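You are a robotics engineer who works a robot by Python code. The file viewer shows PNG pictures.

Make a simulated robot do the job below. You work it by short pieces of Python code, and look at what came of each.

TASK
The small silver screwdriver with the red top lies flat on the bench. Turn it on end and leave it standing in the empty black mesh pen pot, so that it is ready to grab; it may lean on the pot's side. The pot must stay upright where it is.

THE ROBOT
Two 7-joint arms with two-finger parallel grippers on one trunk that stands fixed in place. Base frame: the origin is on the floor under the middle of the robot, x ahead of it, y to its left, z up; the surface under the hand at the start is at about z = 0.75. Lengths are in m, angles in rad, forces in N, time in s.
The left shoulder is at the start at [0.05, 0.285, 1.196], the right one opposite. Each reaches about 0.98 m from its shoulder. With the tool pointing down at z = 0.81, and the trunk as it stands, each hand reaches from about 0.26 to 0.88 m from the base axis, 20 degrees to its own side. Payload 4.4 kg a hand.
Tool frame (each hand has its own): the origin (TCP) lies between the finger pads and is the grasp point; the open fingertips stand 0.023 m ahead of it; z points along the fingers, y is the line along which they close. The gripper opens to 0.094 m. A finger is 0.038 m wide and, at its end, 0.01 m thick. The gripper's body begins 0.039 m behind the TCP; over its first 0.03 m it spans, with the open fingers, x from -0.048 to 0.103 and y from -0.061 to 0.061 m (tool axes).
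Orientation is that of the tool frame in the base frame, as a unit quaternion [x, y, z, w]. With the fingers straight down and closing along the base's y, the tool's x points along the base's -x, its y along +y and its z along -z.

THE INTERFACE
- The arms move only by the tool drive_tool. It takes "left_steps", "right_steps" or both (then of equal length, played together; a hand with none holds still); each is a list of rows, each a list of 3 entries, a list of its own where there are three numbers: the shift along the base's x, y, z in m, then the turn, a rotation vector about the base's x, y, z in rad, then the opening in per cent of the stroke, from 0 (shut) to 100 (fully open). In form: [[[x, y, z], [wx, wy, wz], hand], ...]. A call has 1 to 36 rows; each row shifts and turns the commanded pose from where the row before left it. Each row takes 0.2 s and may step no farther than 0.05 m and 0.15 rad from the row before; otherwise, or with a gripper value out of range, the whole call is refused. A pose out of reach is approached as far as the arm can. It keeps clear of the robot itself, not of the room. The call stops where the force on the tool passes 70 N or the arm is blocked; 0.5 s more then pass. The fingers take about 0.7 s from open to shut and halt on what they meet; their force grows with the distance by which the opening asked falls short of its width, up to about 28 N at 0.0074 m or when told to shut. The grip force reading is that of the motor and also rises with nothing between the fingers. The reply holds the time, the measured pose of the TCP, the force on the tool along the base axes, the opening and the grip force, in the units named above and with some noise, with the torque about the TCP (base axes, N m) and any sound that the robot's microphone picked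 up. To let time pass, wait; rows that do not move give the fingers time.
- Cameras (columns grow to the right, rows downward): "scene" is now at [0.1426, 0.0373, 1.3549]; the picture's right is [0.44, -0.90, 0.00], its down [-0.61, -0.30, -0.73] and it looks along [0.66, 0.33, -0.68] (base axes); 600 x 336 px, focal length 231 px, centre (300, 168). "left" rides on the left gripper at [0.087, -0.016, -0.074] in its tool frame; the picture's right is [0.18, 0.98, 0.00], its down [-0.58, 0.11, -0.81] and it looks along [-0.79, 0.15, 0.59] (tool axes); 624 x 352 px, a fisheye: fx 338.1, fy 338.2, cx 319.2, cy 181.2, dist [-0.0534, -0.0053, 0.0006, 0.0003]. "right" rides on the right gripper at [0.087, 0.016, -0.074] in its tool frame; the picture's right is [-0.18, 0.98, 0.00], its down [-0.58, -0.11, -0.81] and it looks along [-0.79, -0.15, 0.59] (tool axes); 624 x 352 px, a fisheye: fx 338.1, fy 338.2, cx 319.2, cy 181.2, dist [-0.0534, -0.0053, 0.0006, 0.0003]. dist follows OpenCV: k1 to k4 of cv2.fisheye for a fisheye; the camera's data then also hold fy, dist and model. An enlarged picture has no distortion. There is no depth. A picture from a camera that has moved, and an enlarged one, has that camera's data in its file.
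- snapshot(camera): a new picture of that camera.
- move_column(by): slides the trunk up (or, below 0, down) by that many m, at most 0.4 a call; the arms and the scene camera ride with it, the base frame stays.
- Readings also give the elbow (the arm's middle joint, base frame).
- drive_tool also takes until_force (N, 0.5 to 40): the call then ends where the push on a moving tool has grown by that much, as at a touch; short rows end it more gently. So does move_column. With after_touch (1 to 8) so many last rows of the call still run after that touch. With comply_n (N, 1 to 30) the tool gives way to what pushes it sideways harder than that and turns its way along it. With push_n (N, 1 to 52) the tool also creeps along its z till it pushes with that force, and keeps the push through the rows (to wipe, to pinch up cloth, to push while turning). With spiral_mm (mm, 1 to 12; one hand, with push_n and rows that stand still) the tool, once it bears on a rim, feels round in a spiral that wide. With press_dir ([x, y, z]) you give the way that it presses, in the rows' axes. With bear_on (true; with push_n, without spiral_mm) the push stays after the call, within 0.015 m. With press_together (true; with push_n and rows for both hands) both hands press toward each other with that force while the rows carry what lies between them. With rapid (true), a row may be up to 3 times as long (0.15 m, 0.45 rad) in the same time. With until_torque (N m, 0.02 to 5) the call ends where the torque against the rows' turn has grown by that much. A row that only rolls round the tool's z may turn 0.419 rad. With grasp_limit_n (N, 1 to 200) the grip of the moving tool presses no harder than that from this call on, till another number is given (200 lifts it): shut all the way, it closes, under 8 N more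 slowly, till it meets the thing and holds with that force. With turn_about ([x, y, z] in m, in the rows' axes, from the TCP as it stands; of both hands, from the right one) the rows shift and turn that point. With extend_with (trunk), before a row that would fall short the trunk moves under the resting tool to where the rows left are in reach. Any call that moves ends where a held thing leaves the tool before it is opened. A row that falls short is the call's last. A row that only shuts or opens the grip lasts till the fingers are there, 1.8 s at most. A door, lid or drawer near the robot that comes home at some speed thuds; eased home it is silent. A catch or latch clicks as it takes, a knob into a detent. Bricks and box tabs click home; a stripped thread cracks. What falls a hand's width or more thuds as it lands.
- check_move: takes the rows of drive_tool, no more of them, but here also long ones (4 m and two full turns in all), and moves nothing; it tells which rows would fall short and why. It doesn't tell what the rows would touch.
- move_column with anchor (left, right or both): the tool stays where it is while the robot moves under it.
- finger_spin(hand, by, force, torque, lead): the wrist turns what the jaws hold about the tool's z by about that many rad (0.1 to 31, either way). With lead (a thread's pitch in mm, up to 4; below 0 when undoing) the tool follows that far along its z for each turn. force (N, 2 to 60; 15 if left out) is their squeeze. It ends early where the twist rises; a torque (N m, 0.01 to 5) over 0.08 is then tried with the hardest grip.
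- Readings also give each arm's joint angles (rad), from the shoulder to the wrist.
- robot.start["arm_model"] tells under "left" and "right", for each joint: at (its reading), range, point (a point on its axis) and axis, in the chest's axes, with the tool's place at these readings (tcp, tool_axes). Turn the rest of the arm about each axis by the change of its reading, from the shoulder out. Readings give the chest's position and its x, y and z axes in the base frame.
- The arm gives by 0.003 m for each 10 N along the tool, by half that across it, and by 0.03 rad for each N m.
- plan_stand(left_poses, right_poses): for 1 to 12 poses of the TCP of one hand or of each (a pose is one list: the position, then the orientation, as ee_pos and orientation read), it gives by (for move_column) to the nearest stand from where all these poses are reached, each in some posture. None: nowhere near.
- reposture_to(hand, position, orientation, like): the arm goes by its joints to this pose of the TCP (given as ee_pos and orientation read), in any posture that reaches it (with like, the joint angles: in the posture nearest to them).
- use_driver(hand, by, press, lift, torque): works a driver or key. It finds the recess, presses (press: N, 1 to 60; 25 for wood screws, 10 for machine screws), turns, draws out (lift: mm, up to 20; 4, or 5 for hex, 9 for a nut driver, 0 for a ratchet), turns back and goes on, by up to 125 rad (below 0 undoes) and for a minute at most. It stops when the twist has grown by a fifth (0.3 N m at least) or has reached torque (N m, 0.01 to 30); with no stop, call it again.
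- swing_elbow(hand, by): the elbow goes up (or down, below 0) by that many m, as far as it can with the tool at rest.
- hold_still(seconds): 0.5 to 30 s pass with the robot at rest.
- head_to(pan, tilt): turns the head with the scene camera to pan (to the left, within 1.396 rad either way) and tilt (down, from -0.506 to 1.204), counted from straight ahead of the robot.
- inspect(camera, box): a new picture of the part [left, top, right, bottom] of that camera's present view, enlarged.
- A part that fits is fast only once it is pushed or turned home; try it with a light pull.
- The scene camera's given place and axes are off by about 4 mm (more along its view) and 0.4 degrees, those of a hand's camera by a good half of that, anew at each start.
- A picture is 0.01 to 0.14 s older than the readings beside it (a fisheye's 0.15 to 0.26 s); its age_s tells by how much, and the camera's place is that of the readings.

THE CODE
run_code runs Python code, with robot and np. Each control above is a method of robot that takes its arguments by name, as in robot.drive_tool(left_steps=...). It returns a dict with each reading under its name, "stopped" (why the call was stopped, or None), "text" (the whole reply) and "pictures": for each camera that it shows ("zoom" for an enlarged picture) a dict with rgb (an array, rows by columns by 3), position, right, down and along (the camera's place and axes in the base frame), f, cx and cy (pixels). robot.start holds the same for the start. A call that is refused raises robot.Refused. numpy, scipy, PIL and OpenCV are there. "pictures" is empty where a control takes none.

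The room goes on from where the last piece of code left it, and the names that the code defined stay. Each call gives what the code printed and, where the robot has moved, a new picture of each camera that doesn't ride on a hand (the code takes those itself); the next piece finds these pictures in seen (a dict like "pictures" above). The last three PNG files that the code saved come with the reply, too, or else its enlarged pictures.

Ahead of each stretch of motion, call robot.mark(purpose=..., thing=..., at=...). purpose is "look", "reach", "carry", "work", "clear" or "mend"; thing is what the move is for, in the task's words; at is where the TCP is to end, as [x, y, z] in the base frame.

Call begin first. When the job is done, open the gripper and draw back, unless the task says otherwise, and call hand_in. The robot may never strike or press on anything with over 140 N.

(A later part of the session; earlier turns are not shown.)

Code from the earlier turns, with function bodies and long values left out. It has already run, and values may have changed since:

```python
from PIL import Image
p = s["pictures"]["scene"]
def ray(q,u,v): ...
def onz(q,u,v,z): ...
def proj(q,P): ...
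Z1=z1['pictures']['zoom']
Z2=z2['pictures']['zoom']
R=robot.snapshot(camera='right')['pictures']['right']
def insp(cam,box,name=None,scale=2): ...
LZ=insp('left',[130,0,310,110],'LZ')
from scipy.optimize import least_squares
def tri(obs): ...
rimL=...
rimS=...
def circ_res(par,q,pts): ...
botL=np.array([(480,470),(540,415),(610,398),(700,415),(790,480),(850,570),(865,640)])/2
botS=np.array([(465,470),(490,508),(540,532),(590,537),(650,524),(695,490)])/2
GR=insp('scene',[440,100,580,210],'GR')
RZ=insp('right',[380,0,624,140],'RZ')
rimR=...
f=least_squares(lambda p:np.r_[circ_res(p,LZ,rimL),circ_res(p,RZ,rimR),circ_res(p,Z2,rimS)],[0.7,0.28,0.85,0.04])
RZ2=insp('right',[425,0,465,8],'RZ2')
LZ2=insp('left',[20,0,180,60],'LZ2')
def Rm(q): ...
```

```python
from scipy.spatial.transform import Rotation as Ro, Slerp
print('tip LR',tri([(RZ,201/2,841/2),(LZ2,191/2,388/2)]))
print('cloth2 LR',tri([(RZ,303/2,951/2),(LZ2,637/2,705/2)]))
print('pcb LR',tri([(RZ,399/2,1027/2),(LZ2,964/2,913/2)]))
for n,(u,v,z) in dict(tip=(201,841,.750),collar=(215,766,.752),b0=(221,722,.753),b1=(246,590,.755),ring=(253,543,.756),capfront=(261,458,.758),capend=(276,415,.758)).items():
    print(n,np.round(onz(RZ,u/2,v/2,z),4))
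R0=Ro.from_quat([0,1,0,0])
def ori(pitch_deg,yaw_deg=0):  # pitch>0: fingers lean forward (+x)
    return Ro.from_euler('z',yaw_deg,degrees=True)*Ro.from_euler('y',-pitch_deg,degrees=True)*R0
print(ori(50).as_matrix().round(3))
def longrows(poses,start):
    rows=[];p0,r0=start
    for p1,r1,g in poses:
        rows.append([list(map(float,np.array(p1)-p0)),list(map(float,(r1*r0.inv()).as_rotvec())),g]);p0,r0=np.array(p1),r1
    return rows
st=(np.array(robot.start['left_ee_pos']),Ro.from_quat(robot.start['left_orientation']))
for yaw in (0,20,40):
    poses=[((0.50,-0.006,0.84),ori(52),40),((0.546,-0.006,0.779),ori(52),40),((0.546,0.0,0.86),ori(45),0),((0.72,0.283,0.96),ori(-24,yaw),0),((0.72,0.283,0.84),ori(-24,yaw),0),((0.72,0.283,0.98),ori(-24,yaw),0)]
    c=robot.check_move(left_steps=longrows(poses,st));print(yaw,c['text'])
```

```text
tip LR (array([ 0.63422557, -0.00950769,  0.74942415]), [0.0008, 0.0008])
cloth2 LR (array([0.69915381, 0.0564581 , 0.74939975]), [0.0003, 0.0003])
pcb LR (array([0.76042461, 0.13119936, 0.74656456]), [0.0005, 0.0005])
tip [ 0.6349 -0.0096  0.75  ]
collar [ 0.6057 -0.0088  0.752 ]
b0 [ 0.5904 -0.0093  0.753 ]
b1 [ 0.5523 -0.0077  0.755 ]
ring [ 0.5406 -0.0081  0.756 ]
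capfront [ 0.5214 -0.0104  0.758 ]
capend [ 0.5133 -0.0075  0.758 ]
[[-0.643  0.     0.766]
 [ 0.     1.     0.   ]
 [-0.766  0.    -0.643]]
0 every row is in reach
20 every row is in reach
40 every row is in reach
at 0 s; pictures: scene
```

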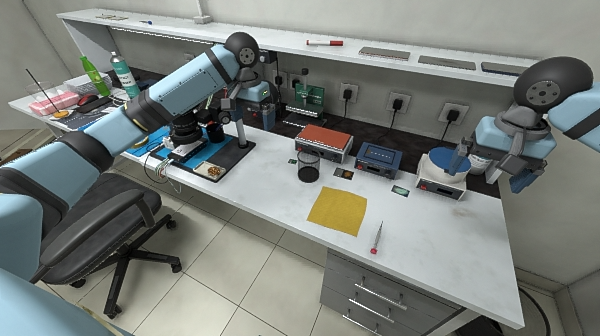

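```python
def ease(n,ramp=0.3):
    t=(np.arange(n)+0.5)/n
    v=np.minimum(1,np.minimum(t,1-t)/ramp)*0.85+0.15
    return np.cumsum(v)/v.sum()
def bez(ctrl,s):
    c=[np.array(x,float) for x in ctrl]
    while len(c)>1: c=[a*(1-s)+b*s for a,b in zip(c[:-1],c[1:])]
    return c[0]
def arc_params(ctrl,fr):
    ss=np.linspace(0,1,400);P=np.array([bez(ctrl,s) for s in ss])
    Lc=np.r_[0,np.cumsum(np.linalg.norm(np.diff(P,axis=0),axis=1))]
    return np.interp(np.array(fr)*Lc[-1],Lc,ss)
def to_rows(poses,start):
    rows=longrows(poses,start)
    print('rows',len(rows),'max step',round(max(np.linalg.norm(r[0]) for r in rows),4),'max turn',round(max(np.linalg.norm(r[1]) for r in rows),3))
    return rows
def show(r):
    print({k:r[k] for k in r if k.startswith('left_') or k in('stopped','clock','chest position')})
PHI=52;YAW=-1.0
Rg=ori(PHI,YAW)
pre=np.array([0.533,-0.008,0.812])
ctrl=[st[0],(0.55,0.20,1.0),(0.50,0.0,0.90),pre]
fr=ease(16);ss=arc_params(ctrl,fr)
sl=Slerp([0,1],Ro.concatenate([st[1],Rg]))
poses=[(bez(ctrl,s),sl(min(1,f*1.05)),float(100-62*min(1,f*1.2))) for s,f in zip(ss,fr)]
rows=to_rows(poses,st)
c=robot.check_move(left_steps=rows);print(c['text'])
if 'every row is in reach' in c['text']:
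    robot.mark(purpose='reach',thing='small silver screwdriver with the red top',at=[0.548,-0.008,0.778])
    r=robot.drive_tool(left_steps=rows);show(r)
    cmd=(pre.copy(),Rg)
    RZ3=insp('right',[380,0,624,140],'RZ3')
    SZ3=insp('scene',[320,195,420,275],'SZ3')
    L=robot.snapshot(camera='left')['pictures']['left']
    Image.fromarray(L['rgb']).resize((1248,704),Image.LANCZOS).save('L.png')
```

```text
rows 16 max step 0.0409 max turn 0.08
every row is in reach
{'stopped': None, 'clock': 3.7, 'left_ee_pos': [0.5343, -0.0096, 0.813], 'left_orientation': [0.01, 0.899, -0.004, 0.438], 'left_force': [-0.9, 0.7, -0.2], 'left_torque': [0.0, 0.04, -0.01], 'left_grip_width': 0.0358, 'left_finger_force': 0.1, 'left_joint angles': [0.808, 0.297, -1.468, 1.801, -0.066, -1.482, 1.461], 'left_elbow': [0.3468, 0.3884, 0.9151], 'chest position': [0.0003, 0.0006, 1.1954]}
at 4 s; pictures: scene, RZ3.png, SZ3.png, L.png
```

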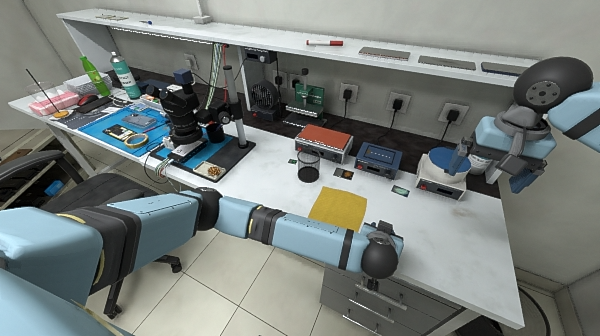

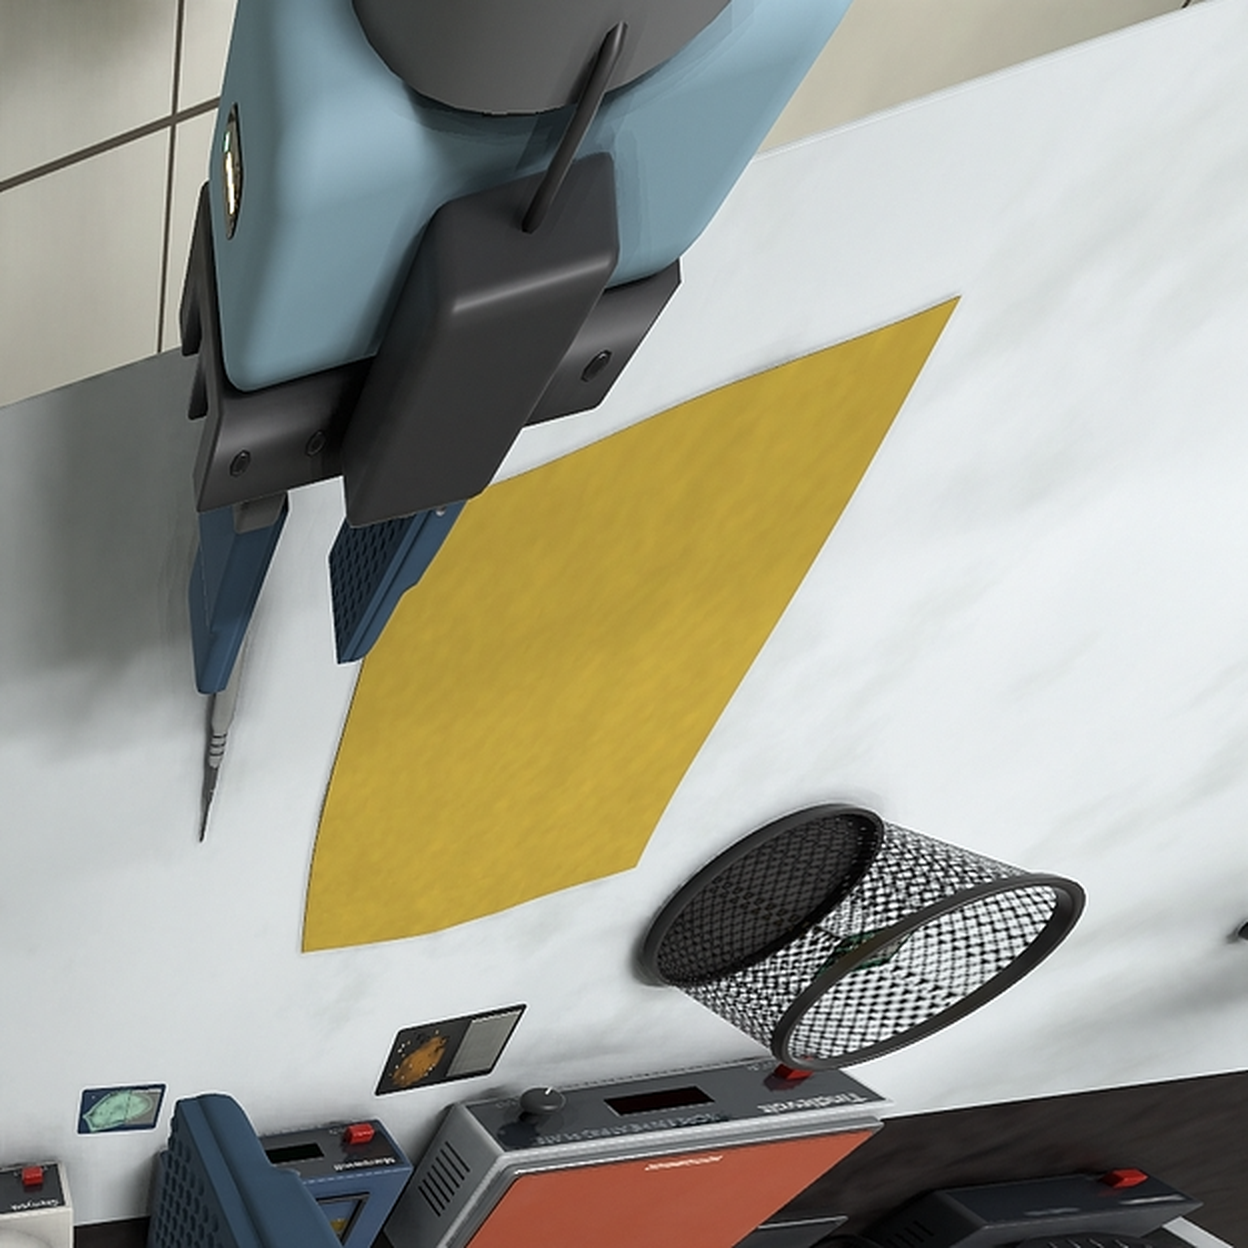

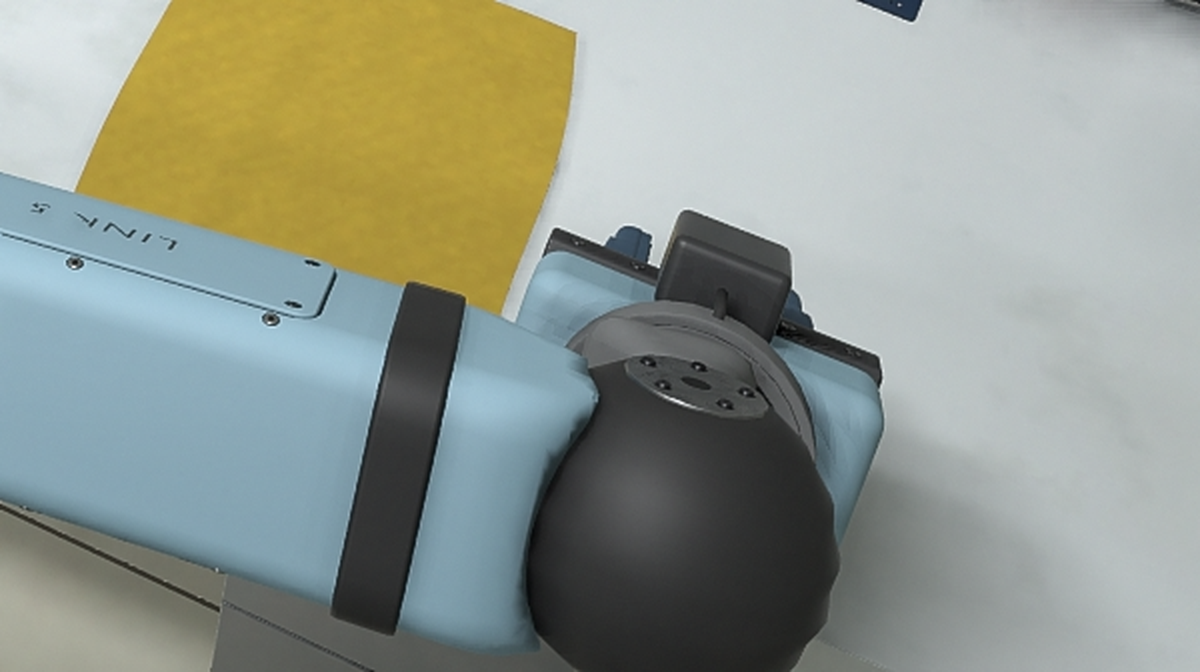

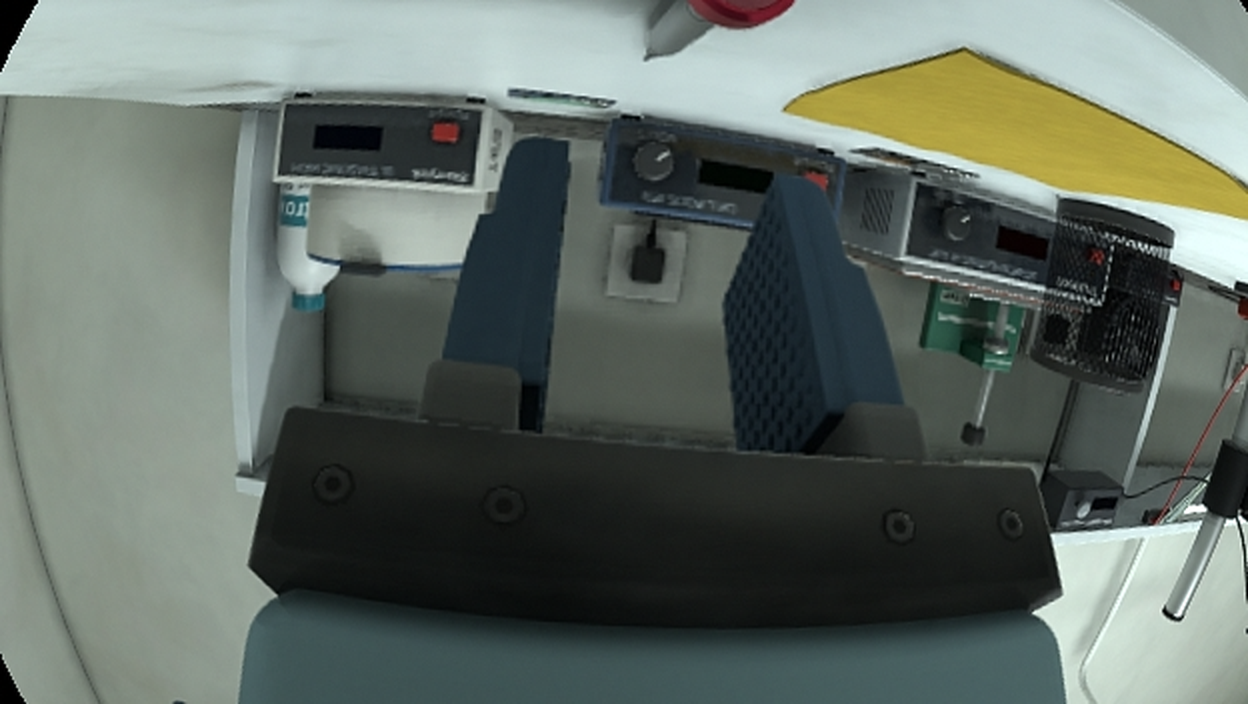

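```python
LZ3=insp('left',[290,0,430,100],'LZ3')
print({k:v for k,v in LZ3.items() if k!='rgb'},LZ3['rgb'].shape)
LZ4=insp('left',[500,85,610,210],'LZ4')
print({k:v for k,v in LZ4.items() if k!='rgb'},LZ4['rgb'].shape)
rpre=r
```

```text
{'position': array([ 0.4207, -0.023 ,  0.7901]), 'right': array([-0.0933,  0.9857, -0.14  ]), 'down': array([-0.2735,  0.1099,  0.9556]), 'along': array([0.9574, 0.1275, 0.2593]), 'f': 1276.7, 'cx': 124.8, 'cy': 876.8, 'age_s': 0.231} (624, 624, 3)
{'position': array([ 0.4207, -0.023 ,  0.7901]), 'right': array([-0.0933,  0.9857, -0.14  ]), 'down': array([-0.2735,  0.1099,  0.9556]), 'along': array([0.9574, 0.1275, 0.2593]), 'f': 844.4, 'cx': -512.1, 'cy': 446.5, 'age_s': 0.231} (624, 624, 3)
at 4 s; pictures: LZ3.png, LZ4.png
```

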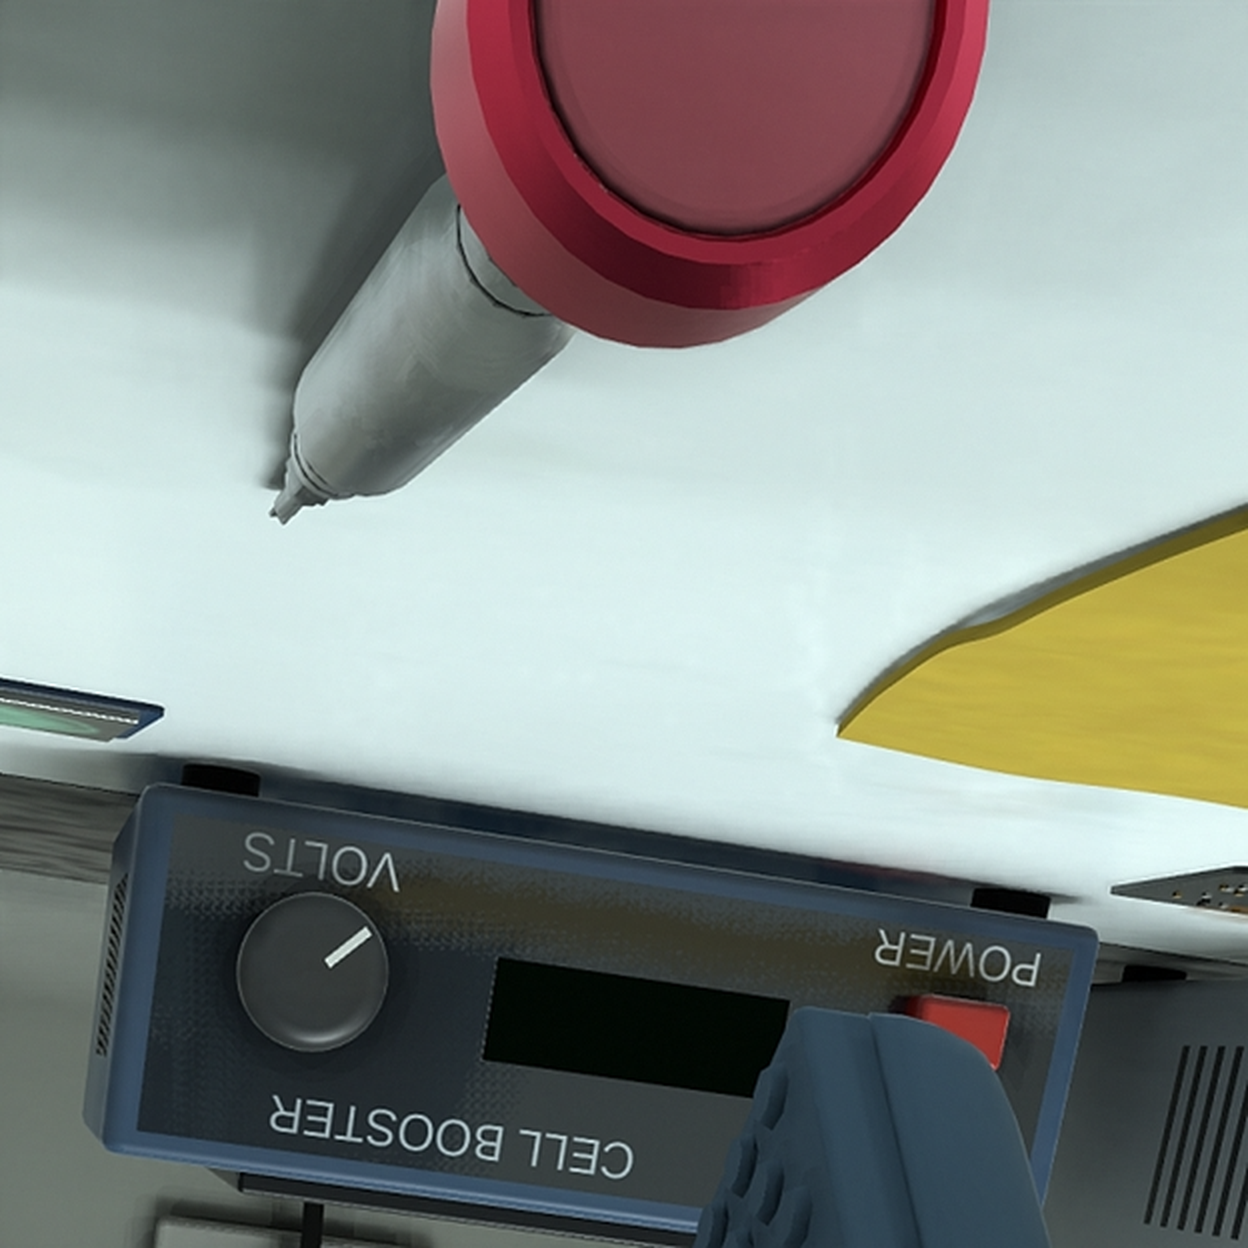

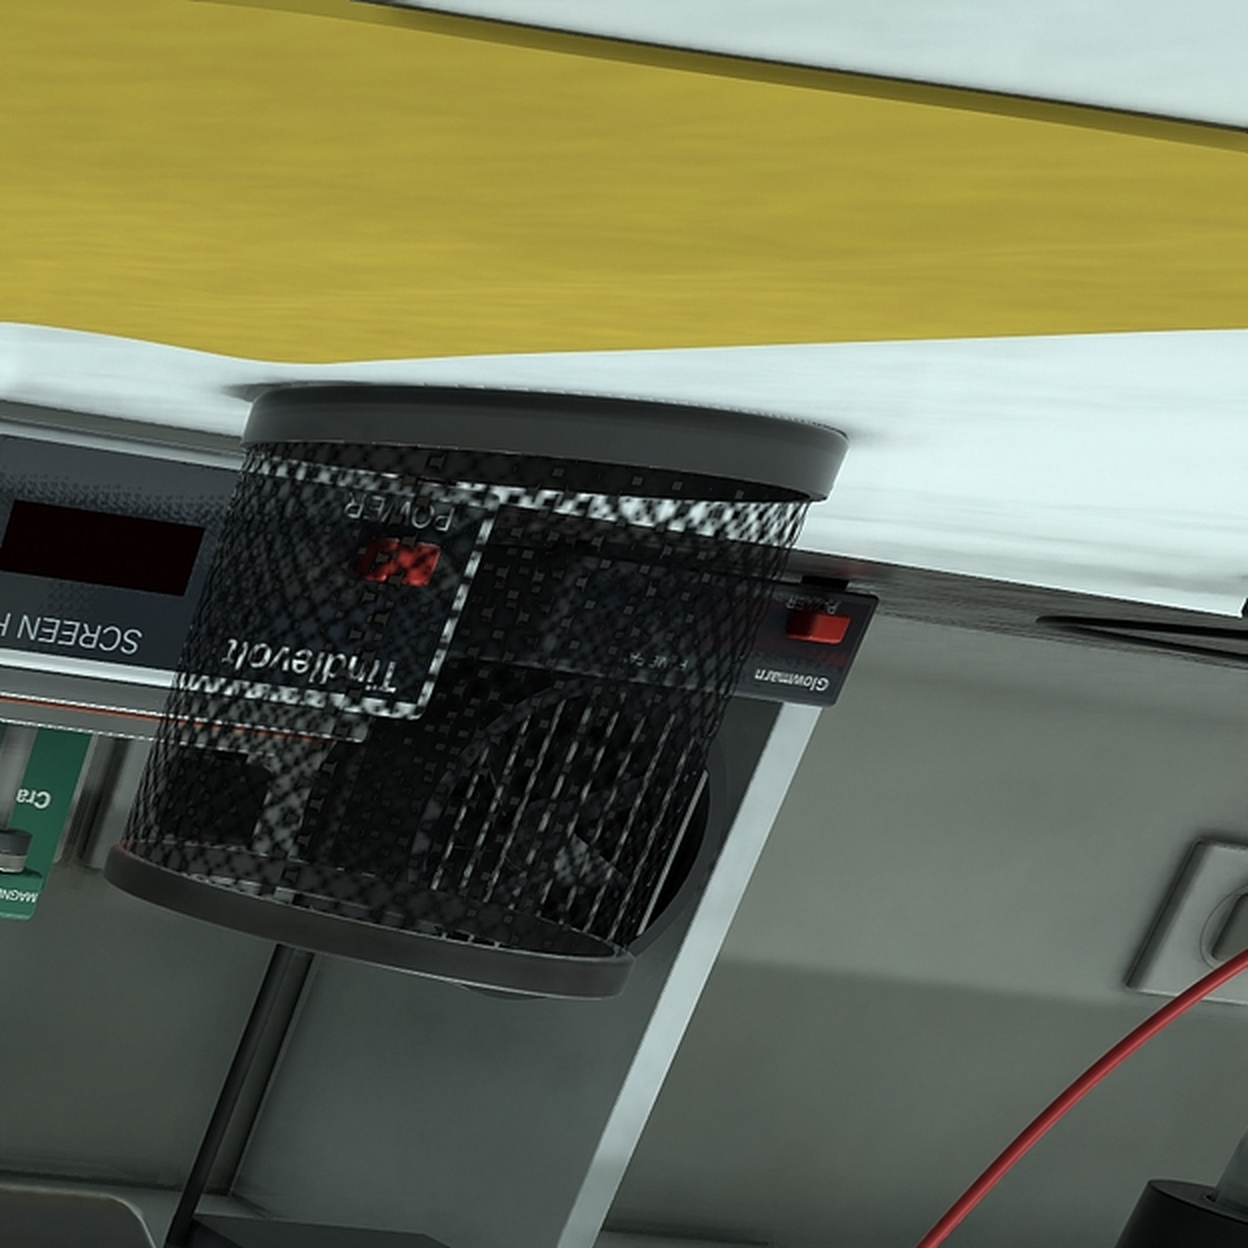

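```python
print('tip',tri([(RZ,201/2,841/2),(LZ2,191/2,388/2),(LZ3,274/2,515/2)]))
print('tip LL',tri([(LZ2,191/2,388/2),(LZ3,274/2,515/2)]))
print('cloth2',tri([(RZ,303/2,951/2),(LZ2,637/2,705/2),(LZ3,838/2,737/2)]))
print('pcb',tri([(RZ,399/2,1027/2),(LZ2,964/2,913/2),(LZ3,1113/2,889/2)]))
print('capend',tri([(RZ,276/2,417/2),(Z1,525/2,531/2),(LZ3,735/2,25/2)]))
def onx(q,u,v,x):
    o,d=ray(q,u,v); return o+d*(x-o[0])/d[0]
print('capend x',onx(LZ3,735/2,25/2,0.512))
print('body end',onx(LZ3,360/2,425/2,0.588))
# pot silhouette in LZ4: tangent rays
for uv in ((105,875),(632,975),(255,400),(848,438)):
    o,d=ray(LZ4,uv[0]/2,uv[1]/2);c=np.array([0.714,0.284]);dh=d[:2]/np.linalg.norm(d[:2]);t=(c-o[:2])@dh/np.linalg.norm(d[:2])
    P=o+d*t;print(uv,P.round(4),np.linalg.norm(P[:2]-c).round(4))
# left finger corners in tool frame, from left camera
Rt=Ro.from_quat(rpre['left_orientation']).as_matrix();Pt=np.array(rpre['left_ee_pos'])
def tool_ony(q,u,v,y,Rt,Pt):
    o,d=ray(q,u,v);o=Rt.T@(o-Pt);d=Rt.T@d;return o+d*(y-o[1])/d[1]
print(tool_ony(LZ3,795/2,1008/2,0.0179,Rt,Pt),tool_ony(L,778/2,176/2,0.0179,Rt,Pt),tool_ony(L,723/2,300/2,0.0179,Rt,Pt))
for c in ((0.019,0.0179,0.023),(-0.019,0.0179,0.023),(0.019,-0.0179,0.023),(-0.019,-0.0179,0.023)):
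    P=Pt+Rt@np.array(c);print(c,P.round(4),'L',(proj(L,P)*2).round(),'RZ3',(proj(RZ3,P)*2).round())
```

```text
tip (array([ 0.63398274, -0.00826998,  0.74989308]), [0.0016, 0.0009, 0.0016])
tip LL (array([ 0.63260973, -0.0071207 ,  0.75057484]), [0.0006, 0.0006])
cloth2 (array([0.69868464, 0.05773273, 0.74960357]), [0.0015, 0.0008, 0.0019])
pcb (array([0.761284  , 0.12673745, 0.74925466]), [0.004, 0.0051, 0.0081])
capend (array([ 0.51087483, -0.00561127,  0.75472312]), [0.003, 0.004, 0.0029])
capend x [ 0.512      -0.00348047  0.75647702]
body end [ 0.588      -0.00575591  0.75284693]
(105, 875) [0.739  0.2554 0.8452] 0.038
(632, 975) [0.6795 0.3107 0.8412] 0.0436
(255, 400) [0.7395 0.2547 0.7486] 0.0388
(848, 438) [0.6803 0.3102 0.7472] 0.0427
[0.02770969 0.0179     0.01009844] [0.02817024 0.0179     0.00902945] [-0.00405697  0.0179      0.01055931]
(0.019, 0.0179, 0.023) [0.5411 0.0082 0.7839] L [751. 167.] RZ3 [328. 536.]
(-0.019, 0.0179, 0.023) [0.5645 0.0077 0.8138] L [700. 302.] RZ3 [337. 648.]
(0.019, -0.0179, 0.023) [ 0.5403 -0.0276  0.7838] L [554. 138.] RZ3 [219. 562.]
(-0.019, -0.0179, 0.023) [ 0.5637 -0.0281  0.8138] L [537. 282.] RZ3 [228. 673.]
at 4 s; pictures: none, as the robot has not moved
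```

```python
robot.mark(purpose='reach',thing='small silver screwdriver with the red top',at=[0.547,-0.008,0.778])
rows=[[[0.003,0.0004,-0.004],[0,0,0],38]]*4+[[[0.0005,0,-0.005],[0,0,0],38]]*2+[[[0,0,-0.004],[0,0,0],38],[[0,0,-0.002],[0,0,0],38]]+[[[0,0,-0.001],[0,0,0],38]]*9+[[[0,0,0.001],[0,0,0],38]]
r=robot.drive_tool(left_steps=rows,until_force=2.5,after_touch=1);print(r['text'])
L=robot.snapshot(camera='left')['pictures']['left']
Image.fromarray(L['rgb']).resize((1248,704),Image.LANCZOS).save('L.png')
RZ4=insp('right',[380,0,624,140],'RZ4')
```

```text
clock: 7.1
left_ee_pos: [0.5469, -0.0065, 0.7809]
left_orientation: [0.01, 0.899, -0.003, 0.438]
left_force: [-0.1, 0.0, -0.6]
left_torque: [-0.04, -0.02, 0.0]
left_grip_width: 0.0358
left_finger_force: 0.0
left_joint angles: [0.789, 0.293, -1.484, 1.721, -0.089, -1.403, 1.485]
left_elbow: [0.3397, 0.3892, 0.9142]
right_ee_pos: [0.5908, -0.1432, 1.0548]
right_orientation: [0.0, 1.0, 0.0, 0.0]
right_force: [0.1, 0.1, 0.0]
right_torque: [0.02, 0.0, 0.03]
right_grip_width: 0.0939
right_finger_force: 0.1
right_joint angles: [1.372, 0.553, -1.26, 1.738, -1.707, 1.799, -1.998]
right_elbow: [0.4102, -0.4889, 1.1261]
left joints allow a turn about the tool's z of: [5.411, -2.094]
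a touch in row 12; it went on from row 18
trunk travel left (down, up): [-0.275, 0.288]
chest position: [0.0002, 0.0007, 1.1953]
chest axes: [[1.0, 0.0, 0.0], [0.0, 1.0, 0.0], [0.0, 0.0, 1.0]]
head pan, tilt: [0.461, 0.749]
at 7 s; pictures: scene, L.png, RZ4.png
```

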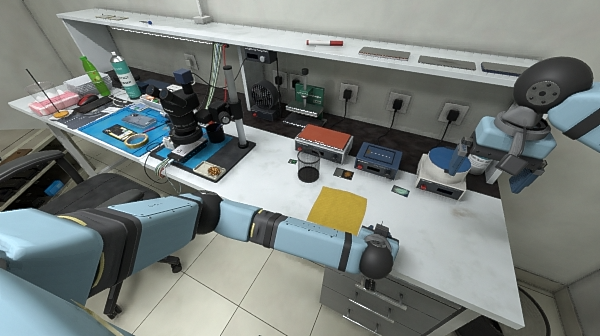

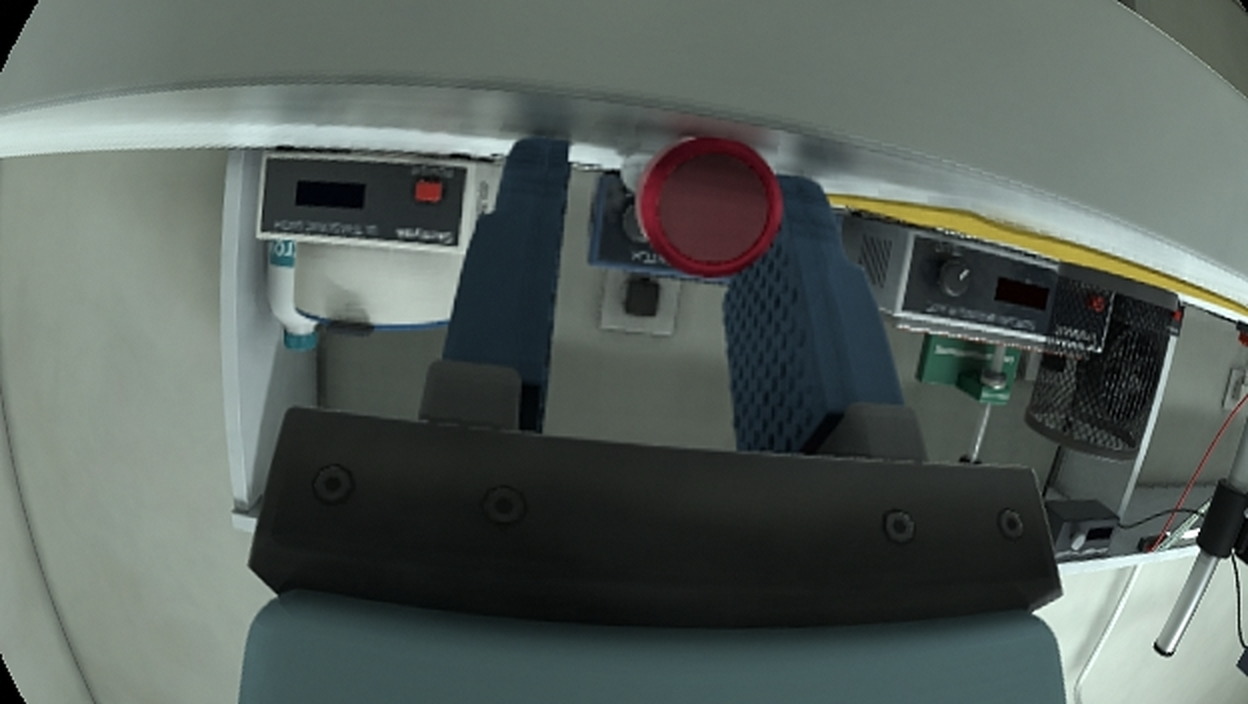

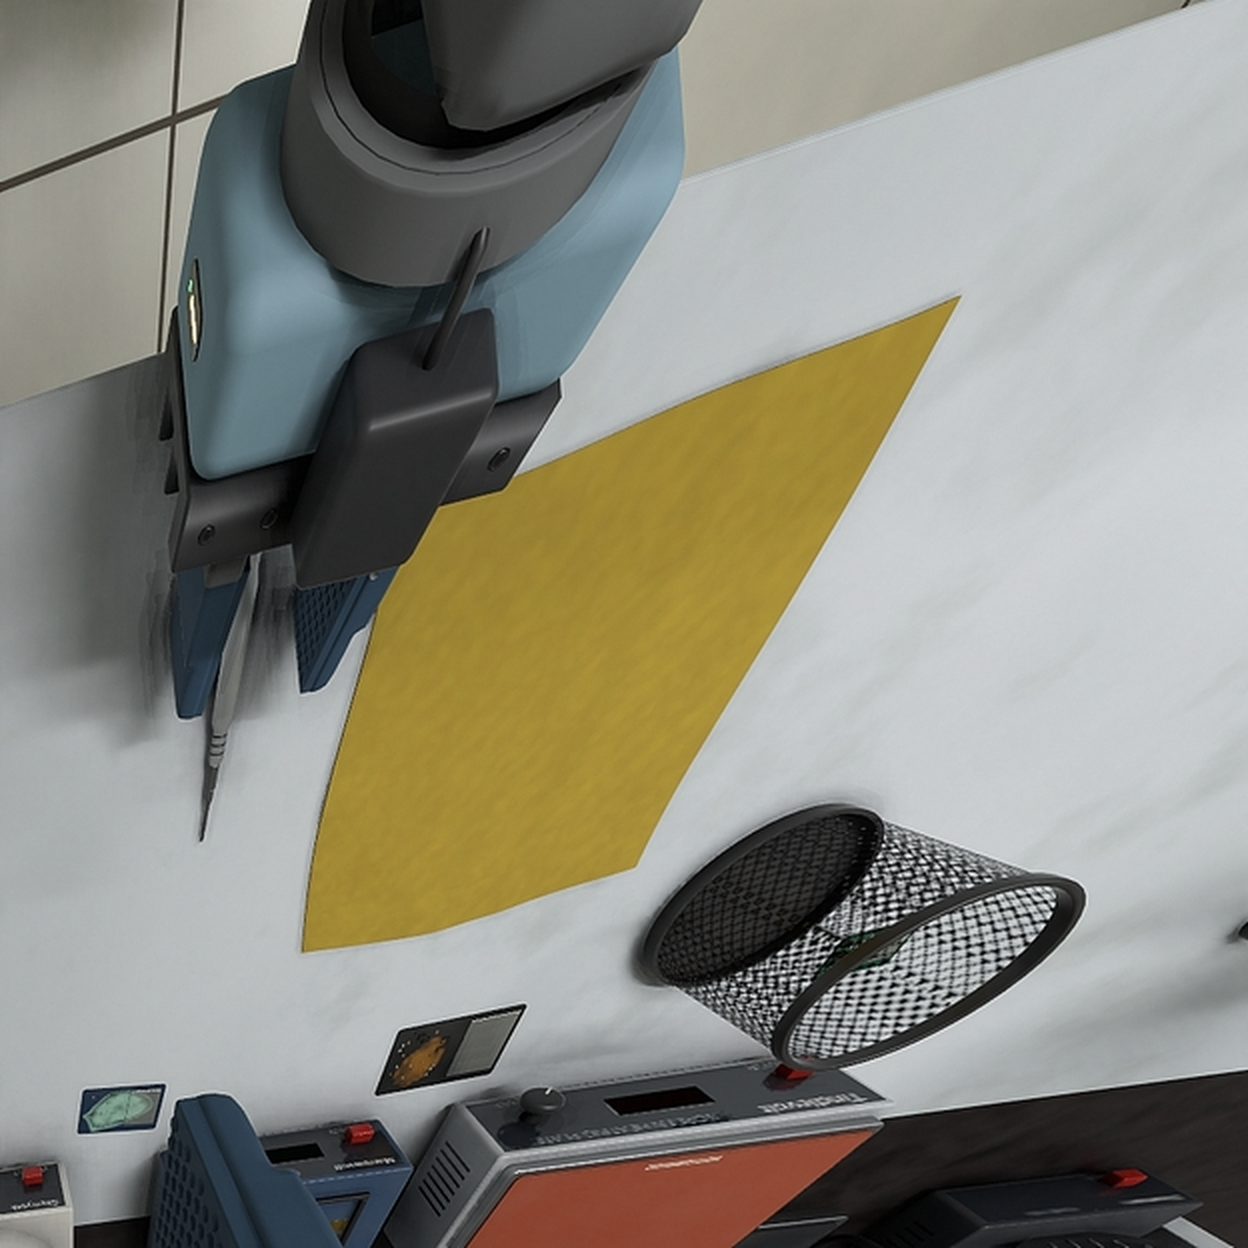

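```python
rg=r
LZ5=insp('left',[250,40,430,160],'LZ5')
print({k:v for k,v in LZ5.items() if k!='rgb'})
```

```text
{'position': array([ 0.435 , -0.0209,  0.7581]), 'right': array([-0.0932,  0.9856, -0.1411]), 'down': array([-0.2716,  0.1112,  0.956 ]), 'along': array([0.9579, 0.1274, 0.2572]), 'f': 1051.7, 'cx': 235.3, 'cy': 592.6, 'age_s': 0.233}
at 7 s; pictures: LZ5.png
```

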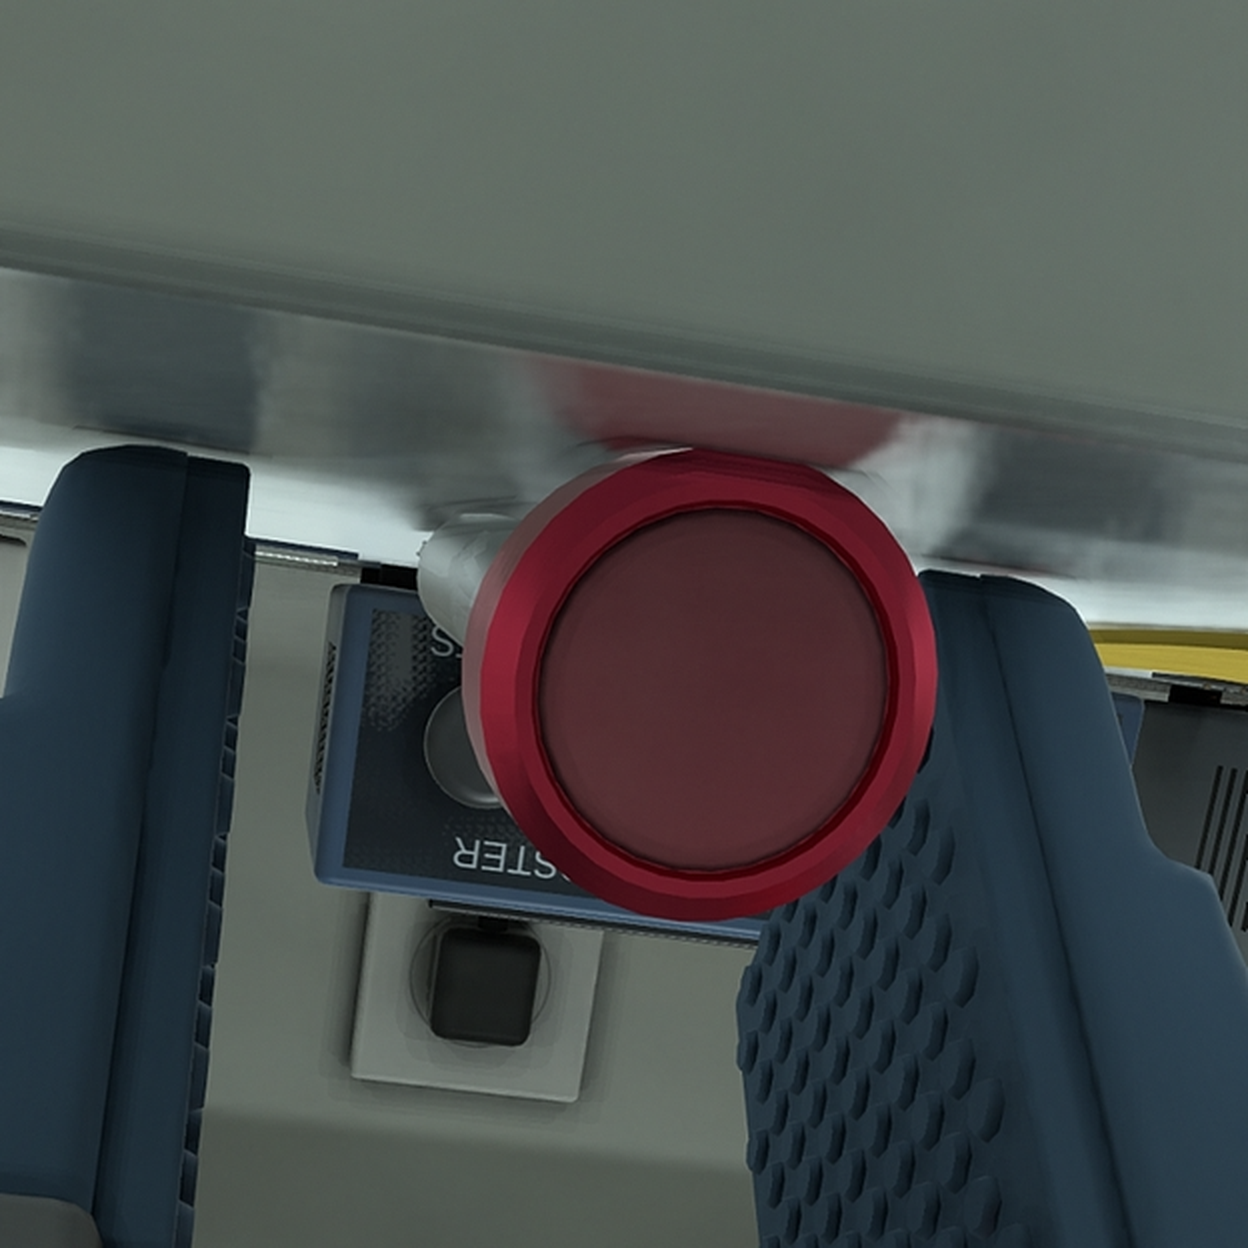

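```python
for n,(u,v,x) in dict(capbot=(745,455,.514),captop=(680,920,.514),capc=(712,688,.511),fR=(245,466,.553),fL=(925,571,.553),body_low=(485,514,.585),body_side=(418,570,.585)).items():
    print(n,onx(LZ5,u/2,v/2,x).round(4))
```

```text
capbot [ 0.514  -0.0044  0.751 ]
captop [ 0.514  -0.0039  0.768 ]
capc [ 0.511  -0.0048  0.7592]
fR [ 0.553  -0.0227  0.752 ]
fL [0.553  0.0148 0.752 ]
body_low [ 0.585  -0.0067  0.7511]
body_side [ 0.585  -0.0108  0.7554]
at 7 s; pictures: none, as the robot has not moved
```

```python
robot.mark(purpose='reach',thing='small silver screwdriver with the red top',at=[0.547,-0.0077,0.7804])
r=robot.drive_tool(left_steps=[[[0,-0.0012,-0.0005],[0,0,0],22],[[0,0,0],[0,0,0],0]]);show(r)
rg=r
LZ6=insp('left',[250,40,430,160],'LZ6')
RZ5=insp('right',[380,0,624,140],'RZ5')
```

```text
{'stopped': None, 'clock': 7.8, 'left_ee_pos': [0.5468, -0.0082, 0.7807], 'left_orientation': [0.01, 0.899, -0.002, 0.438], 'left_force': [0.1, 0.4, 0.9], 'left_torque': [0.0, -0.01, 0.0], 'left_grip_width': 0.0068, 'left_finger_force': 28.3, 'left_joint angles': [0.789, 0.291, -1.484, 1.716, -0.091, -1.403, 1.485], 'left_elbow': [0.341, 0.3843, 0.9092], 'chest position': [0.0001, 0.0007, 1.1954]}
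at 8 s; pictures: scene, LZ6.png, RZ5.png
```

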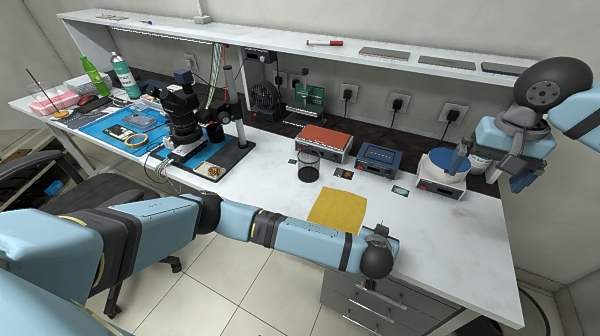

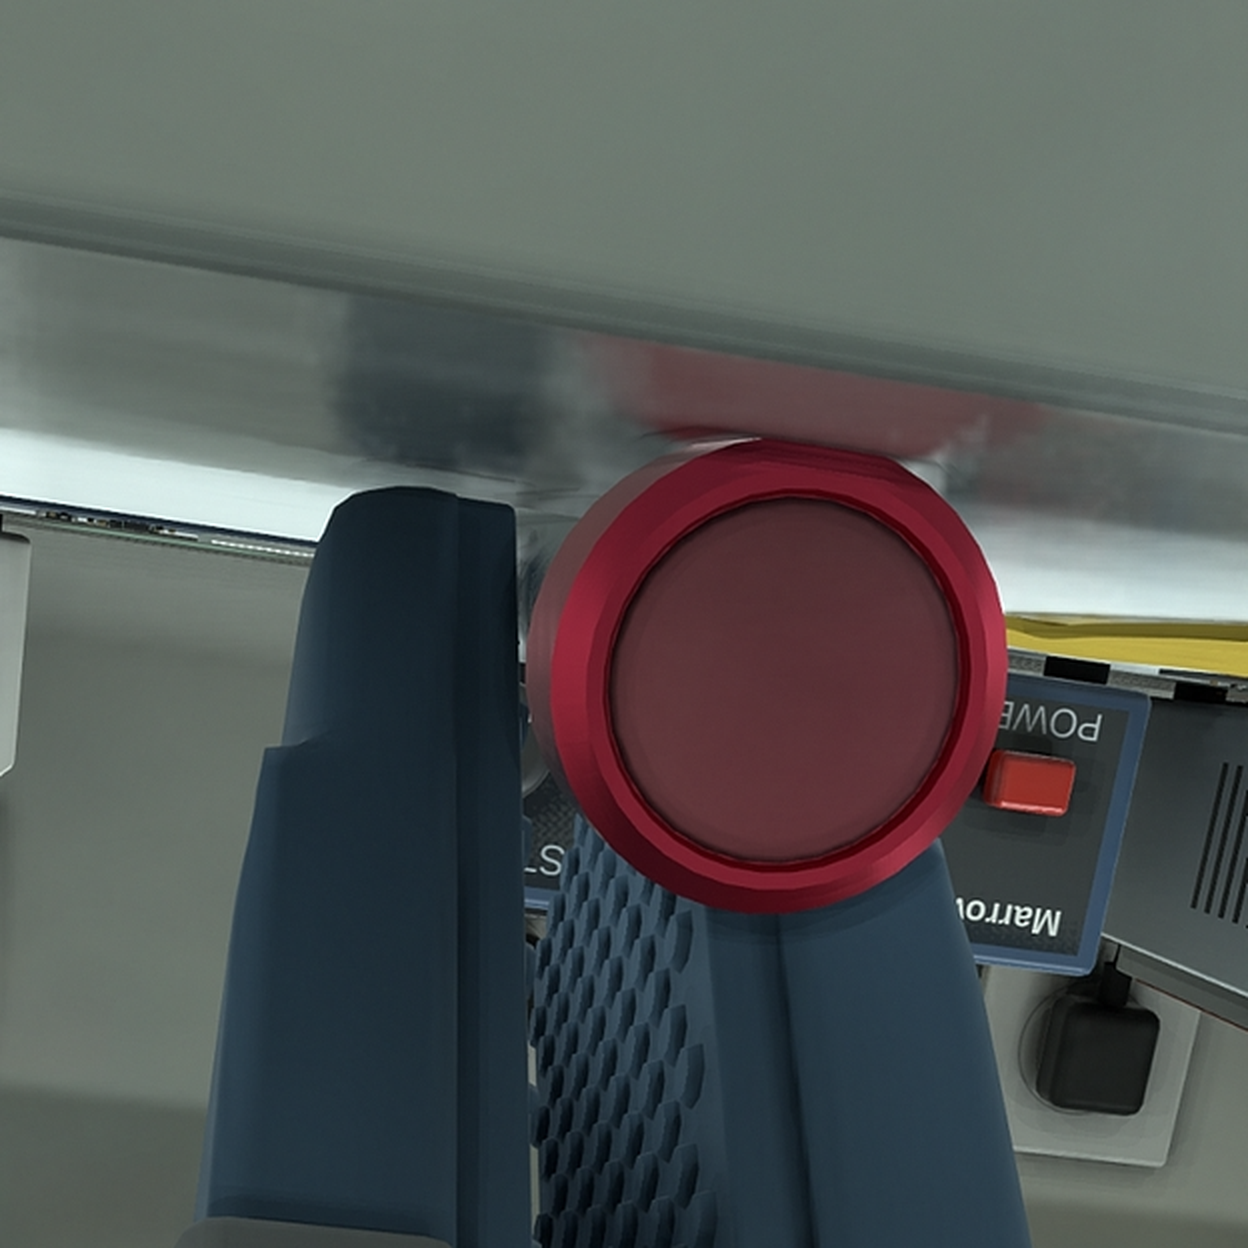

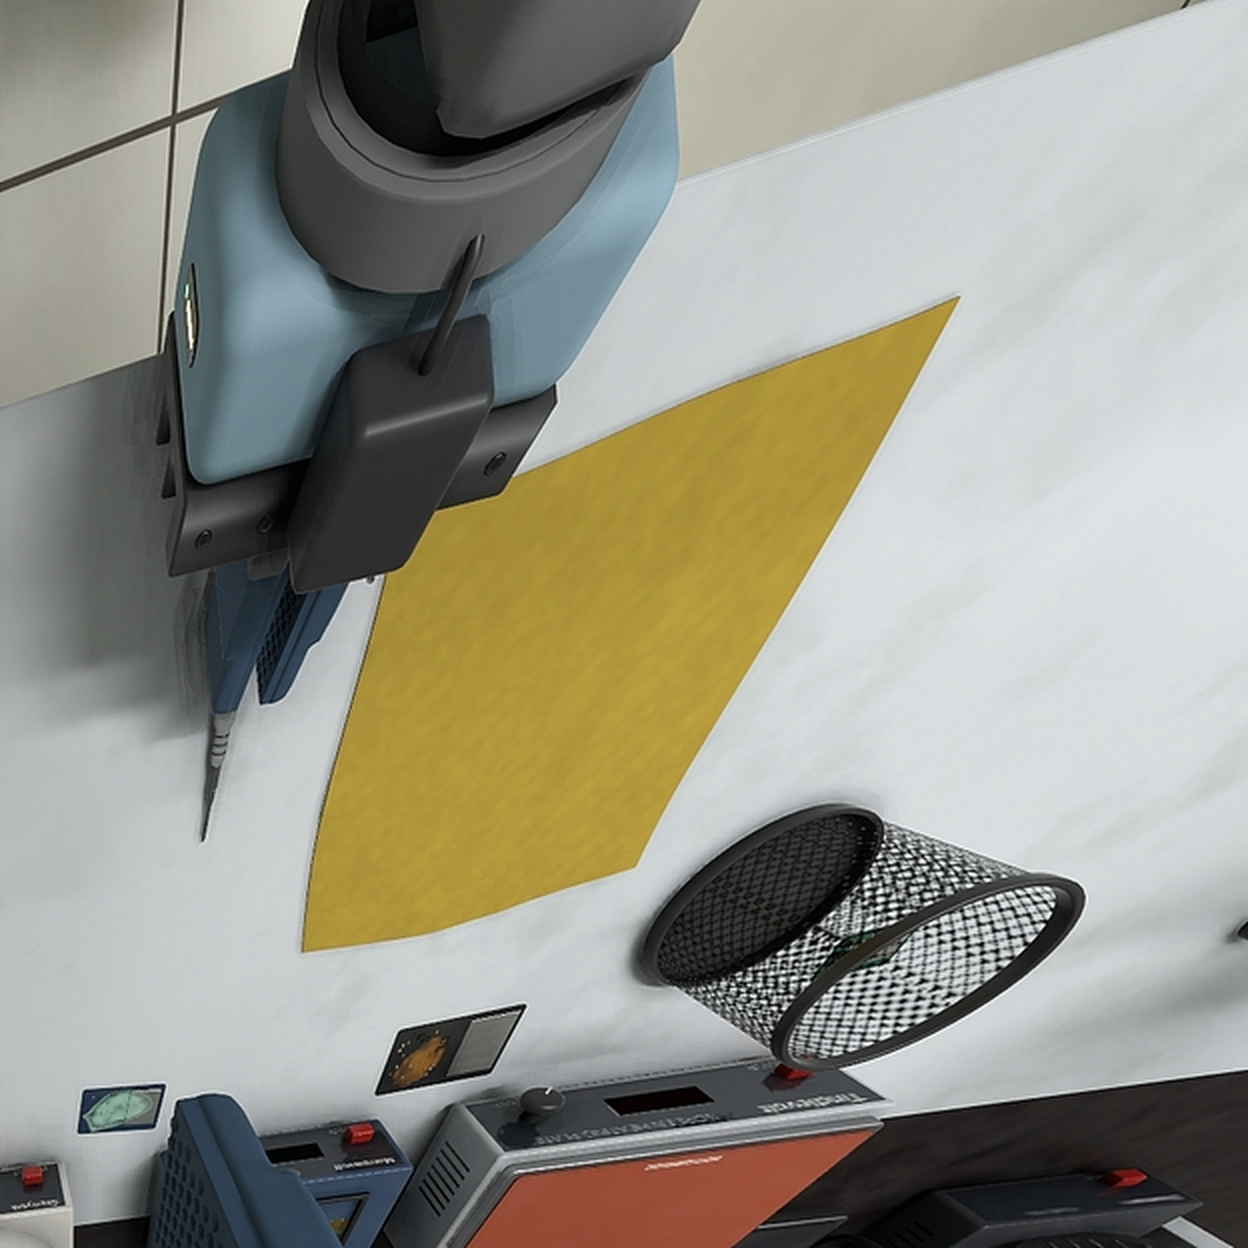

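```python
Pg=np.array(rg['left_ee_pos']);Rgm=Ro.from_quat(rg['left_orientation'])
tip_t=Rgm.inv().apply(np.array([0.632,-0.0092,0.752])-Pg);cap_t=Rgm.inv().apply(np.array([0.510,-0.0072,0.7585])-Pg)
print(tip_t,cap_t)
def finger_pts(w):
    pts=[]
    for z in np.linspace(-0.039,0.023,63):
        t=0.010 if z>0.005 else 0.0125+ (0.005-z)*0.1
        for x in (-0.019,0.019):
            for s in (-1,1):
                pts.append((x,s*(w/2+t),z))
    return np.array(pts)
body=np.array([(x,y,-0.039) for x in np.linspace(-0.048,0.048,25) for y in np.linspace(-0.061,0.061,25)])
pot=np.array([0.714,0.283]);RIM=0.846;RIN=0.037;FLOOR=0.753
def clearance(P,Rr,w):
    F=Rr.apply(finger_pts(w))+P;F=F[F[:,2]<RIM+0.002]
    d=RIN-np.linalg.norm(F[:,:2]-pot,axis=1)
    near=d[F[:,0]<pot[0]].min() if (F[:,0]<pot[0]).any() else 1;far=d[F[:,0]>=pot[0]].min() if (F[:,0]>=pot[0]).any() else 1
    B=Rr.apply(body)+P
    return near,far,B[:,2].min()-RIM
for gam in (30,26,23,20,17,14):
    Rr=ori(-gam,0);a=Rr.apply(tip_t-cap_t);beta=np.degrees(np.arctan2(a[0],-a[2]))
    best=None
    for dx in np.arange(-0.03,0.02,0.0005):
        T=np.array([pot[0]+dx,pot[1],FLOOR]);P=T-Rr.apply(tip_t);c=clearance(P,Rr,0.018)
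        if best is None or min(c[:2])>best[0]: best=(min(c[:2]),dx,P,c)
    lean=np.degrees(np.arctan2(RIN-0.004+best[1],RIM-FLOOR))
    print(gam,'beta %.1f'%beta,'tipdx %.4f'%best[1],'TCP',best[2].round(4),'clear',np.round(best[3],4),'final lean %.1f'%lean)
```

```text
[-0.02991412  0.00053294  0.08478556] [ 0.04017257  0.00015914 -0.01530423]
30 beta 5.0 tipdx -0.0170 TCP [0.7135 0.2825 0.8414] clear [0.0025 0.0022 0.0052] final lean 9.8
26 beta 9.0 tipdx -0.0105 TCP [0.7138 0.2825 0.8423] clear [0.0034 0.0034 0.0103] final lean 13.6
23 beta 12.0 tipdx -0.0055 TCP [0.7141 0.2825 0.8427] clear [0.0042 0.0041 0.0139] final lean 16.5
20 beta 15.0 tipdx -0.0010 TCP [0.7139 0.2825 0.8429] clear [0.0046 0.0047 0.0171] final lean 19.0
17 beta 18.0 tipdx 0.0035 TCP [0.7137 0.2825 0.8428] clear [0.0051 0.0053 0.0201] final lean 21.4
14 beta 21.0 tipdx 0.0080 TCP [0.7135 0.2825 0.8425] clear [0.0057 0.0059 0.0227] final lean 23.8
at 8 s; pictures: none, as the robot has not moved
```

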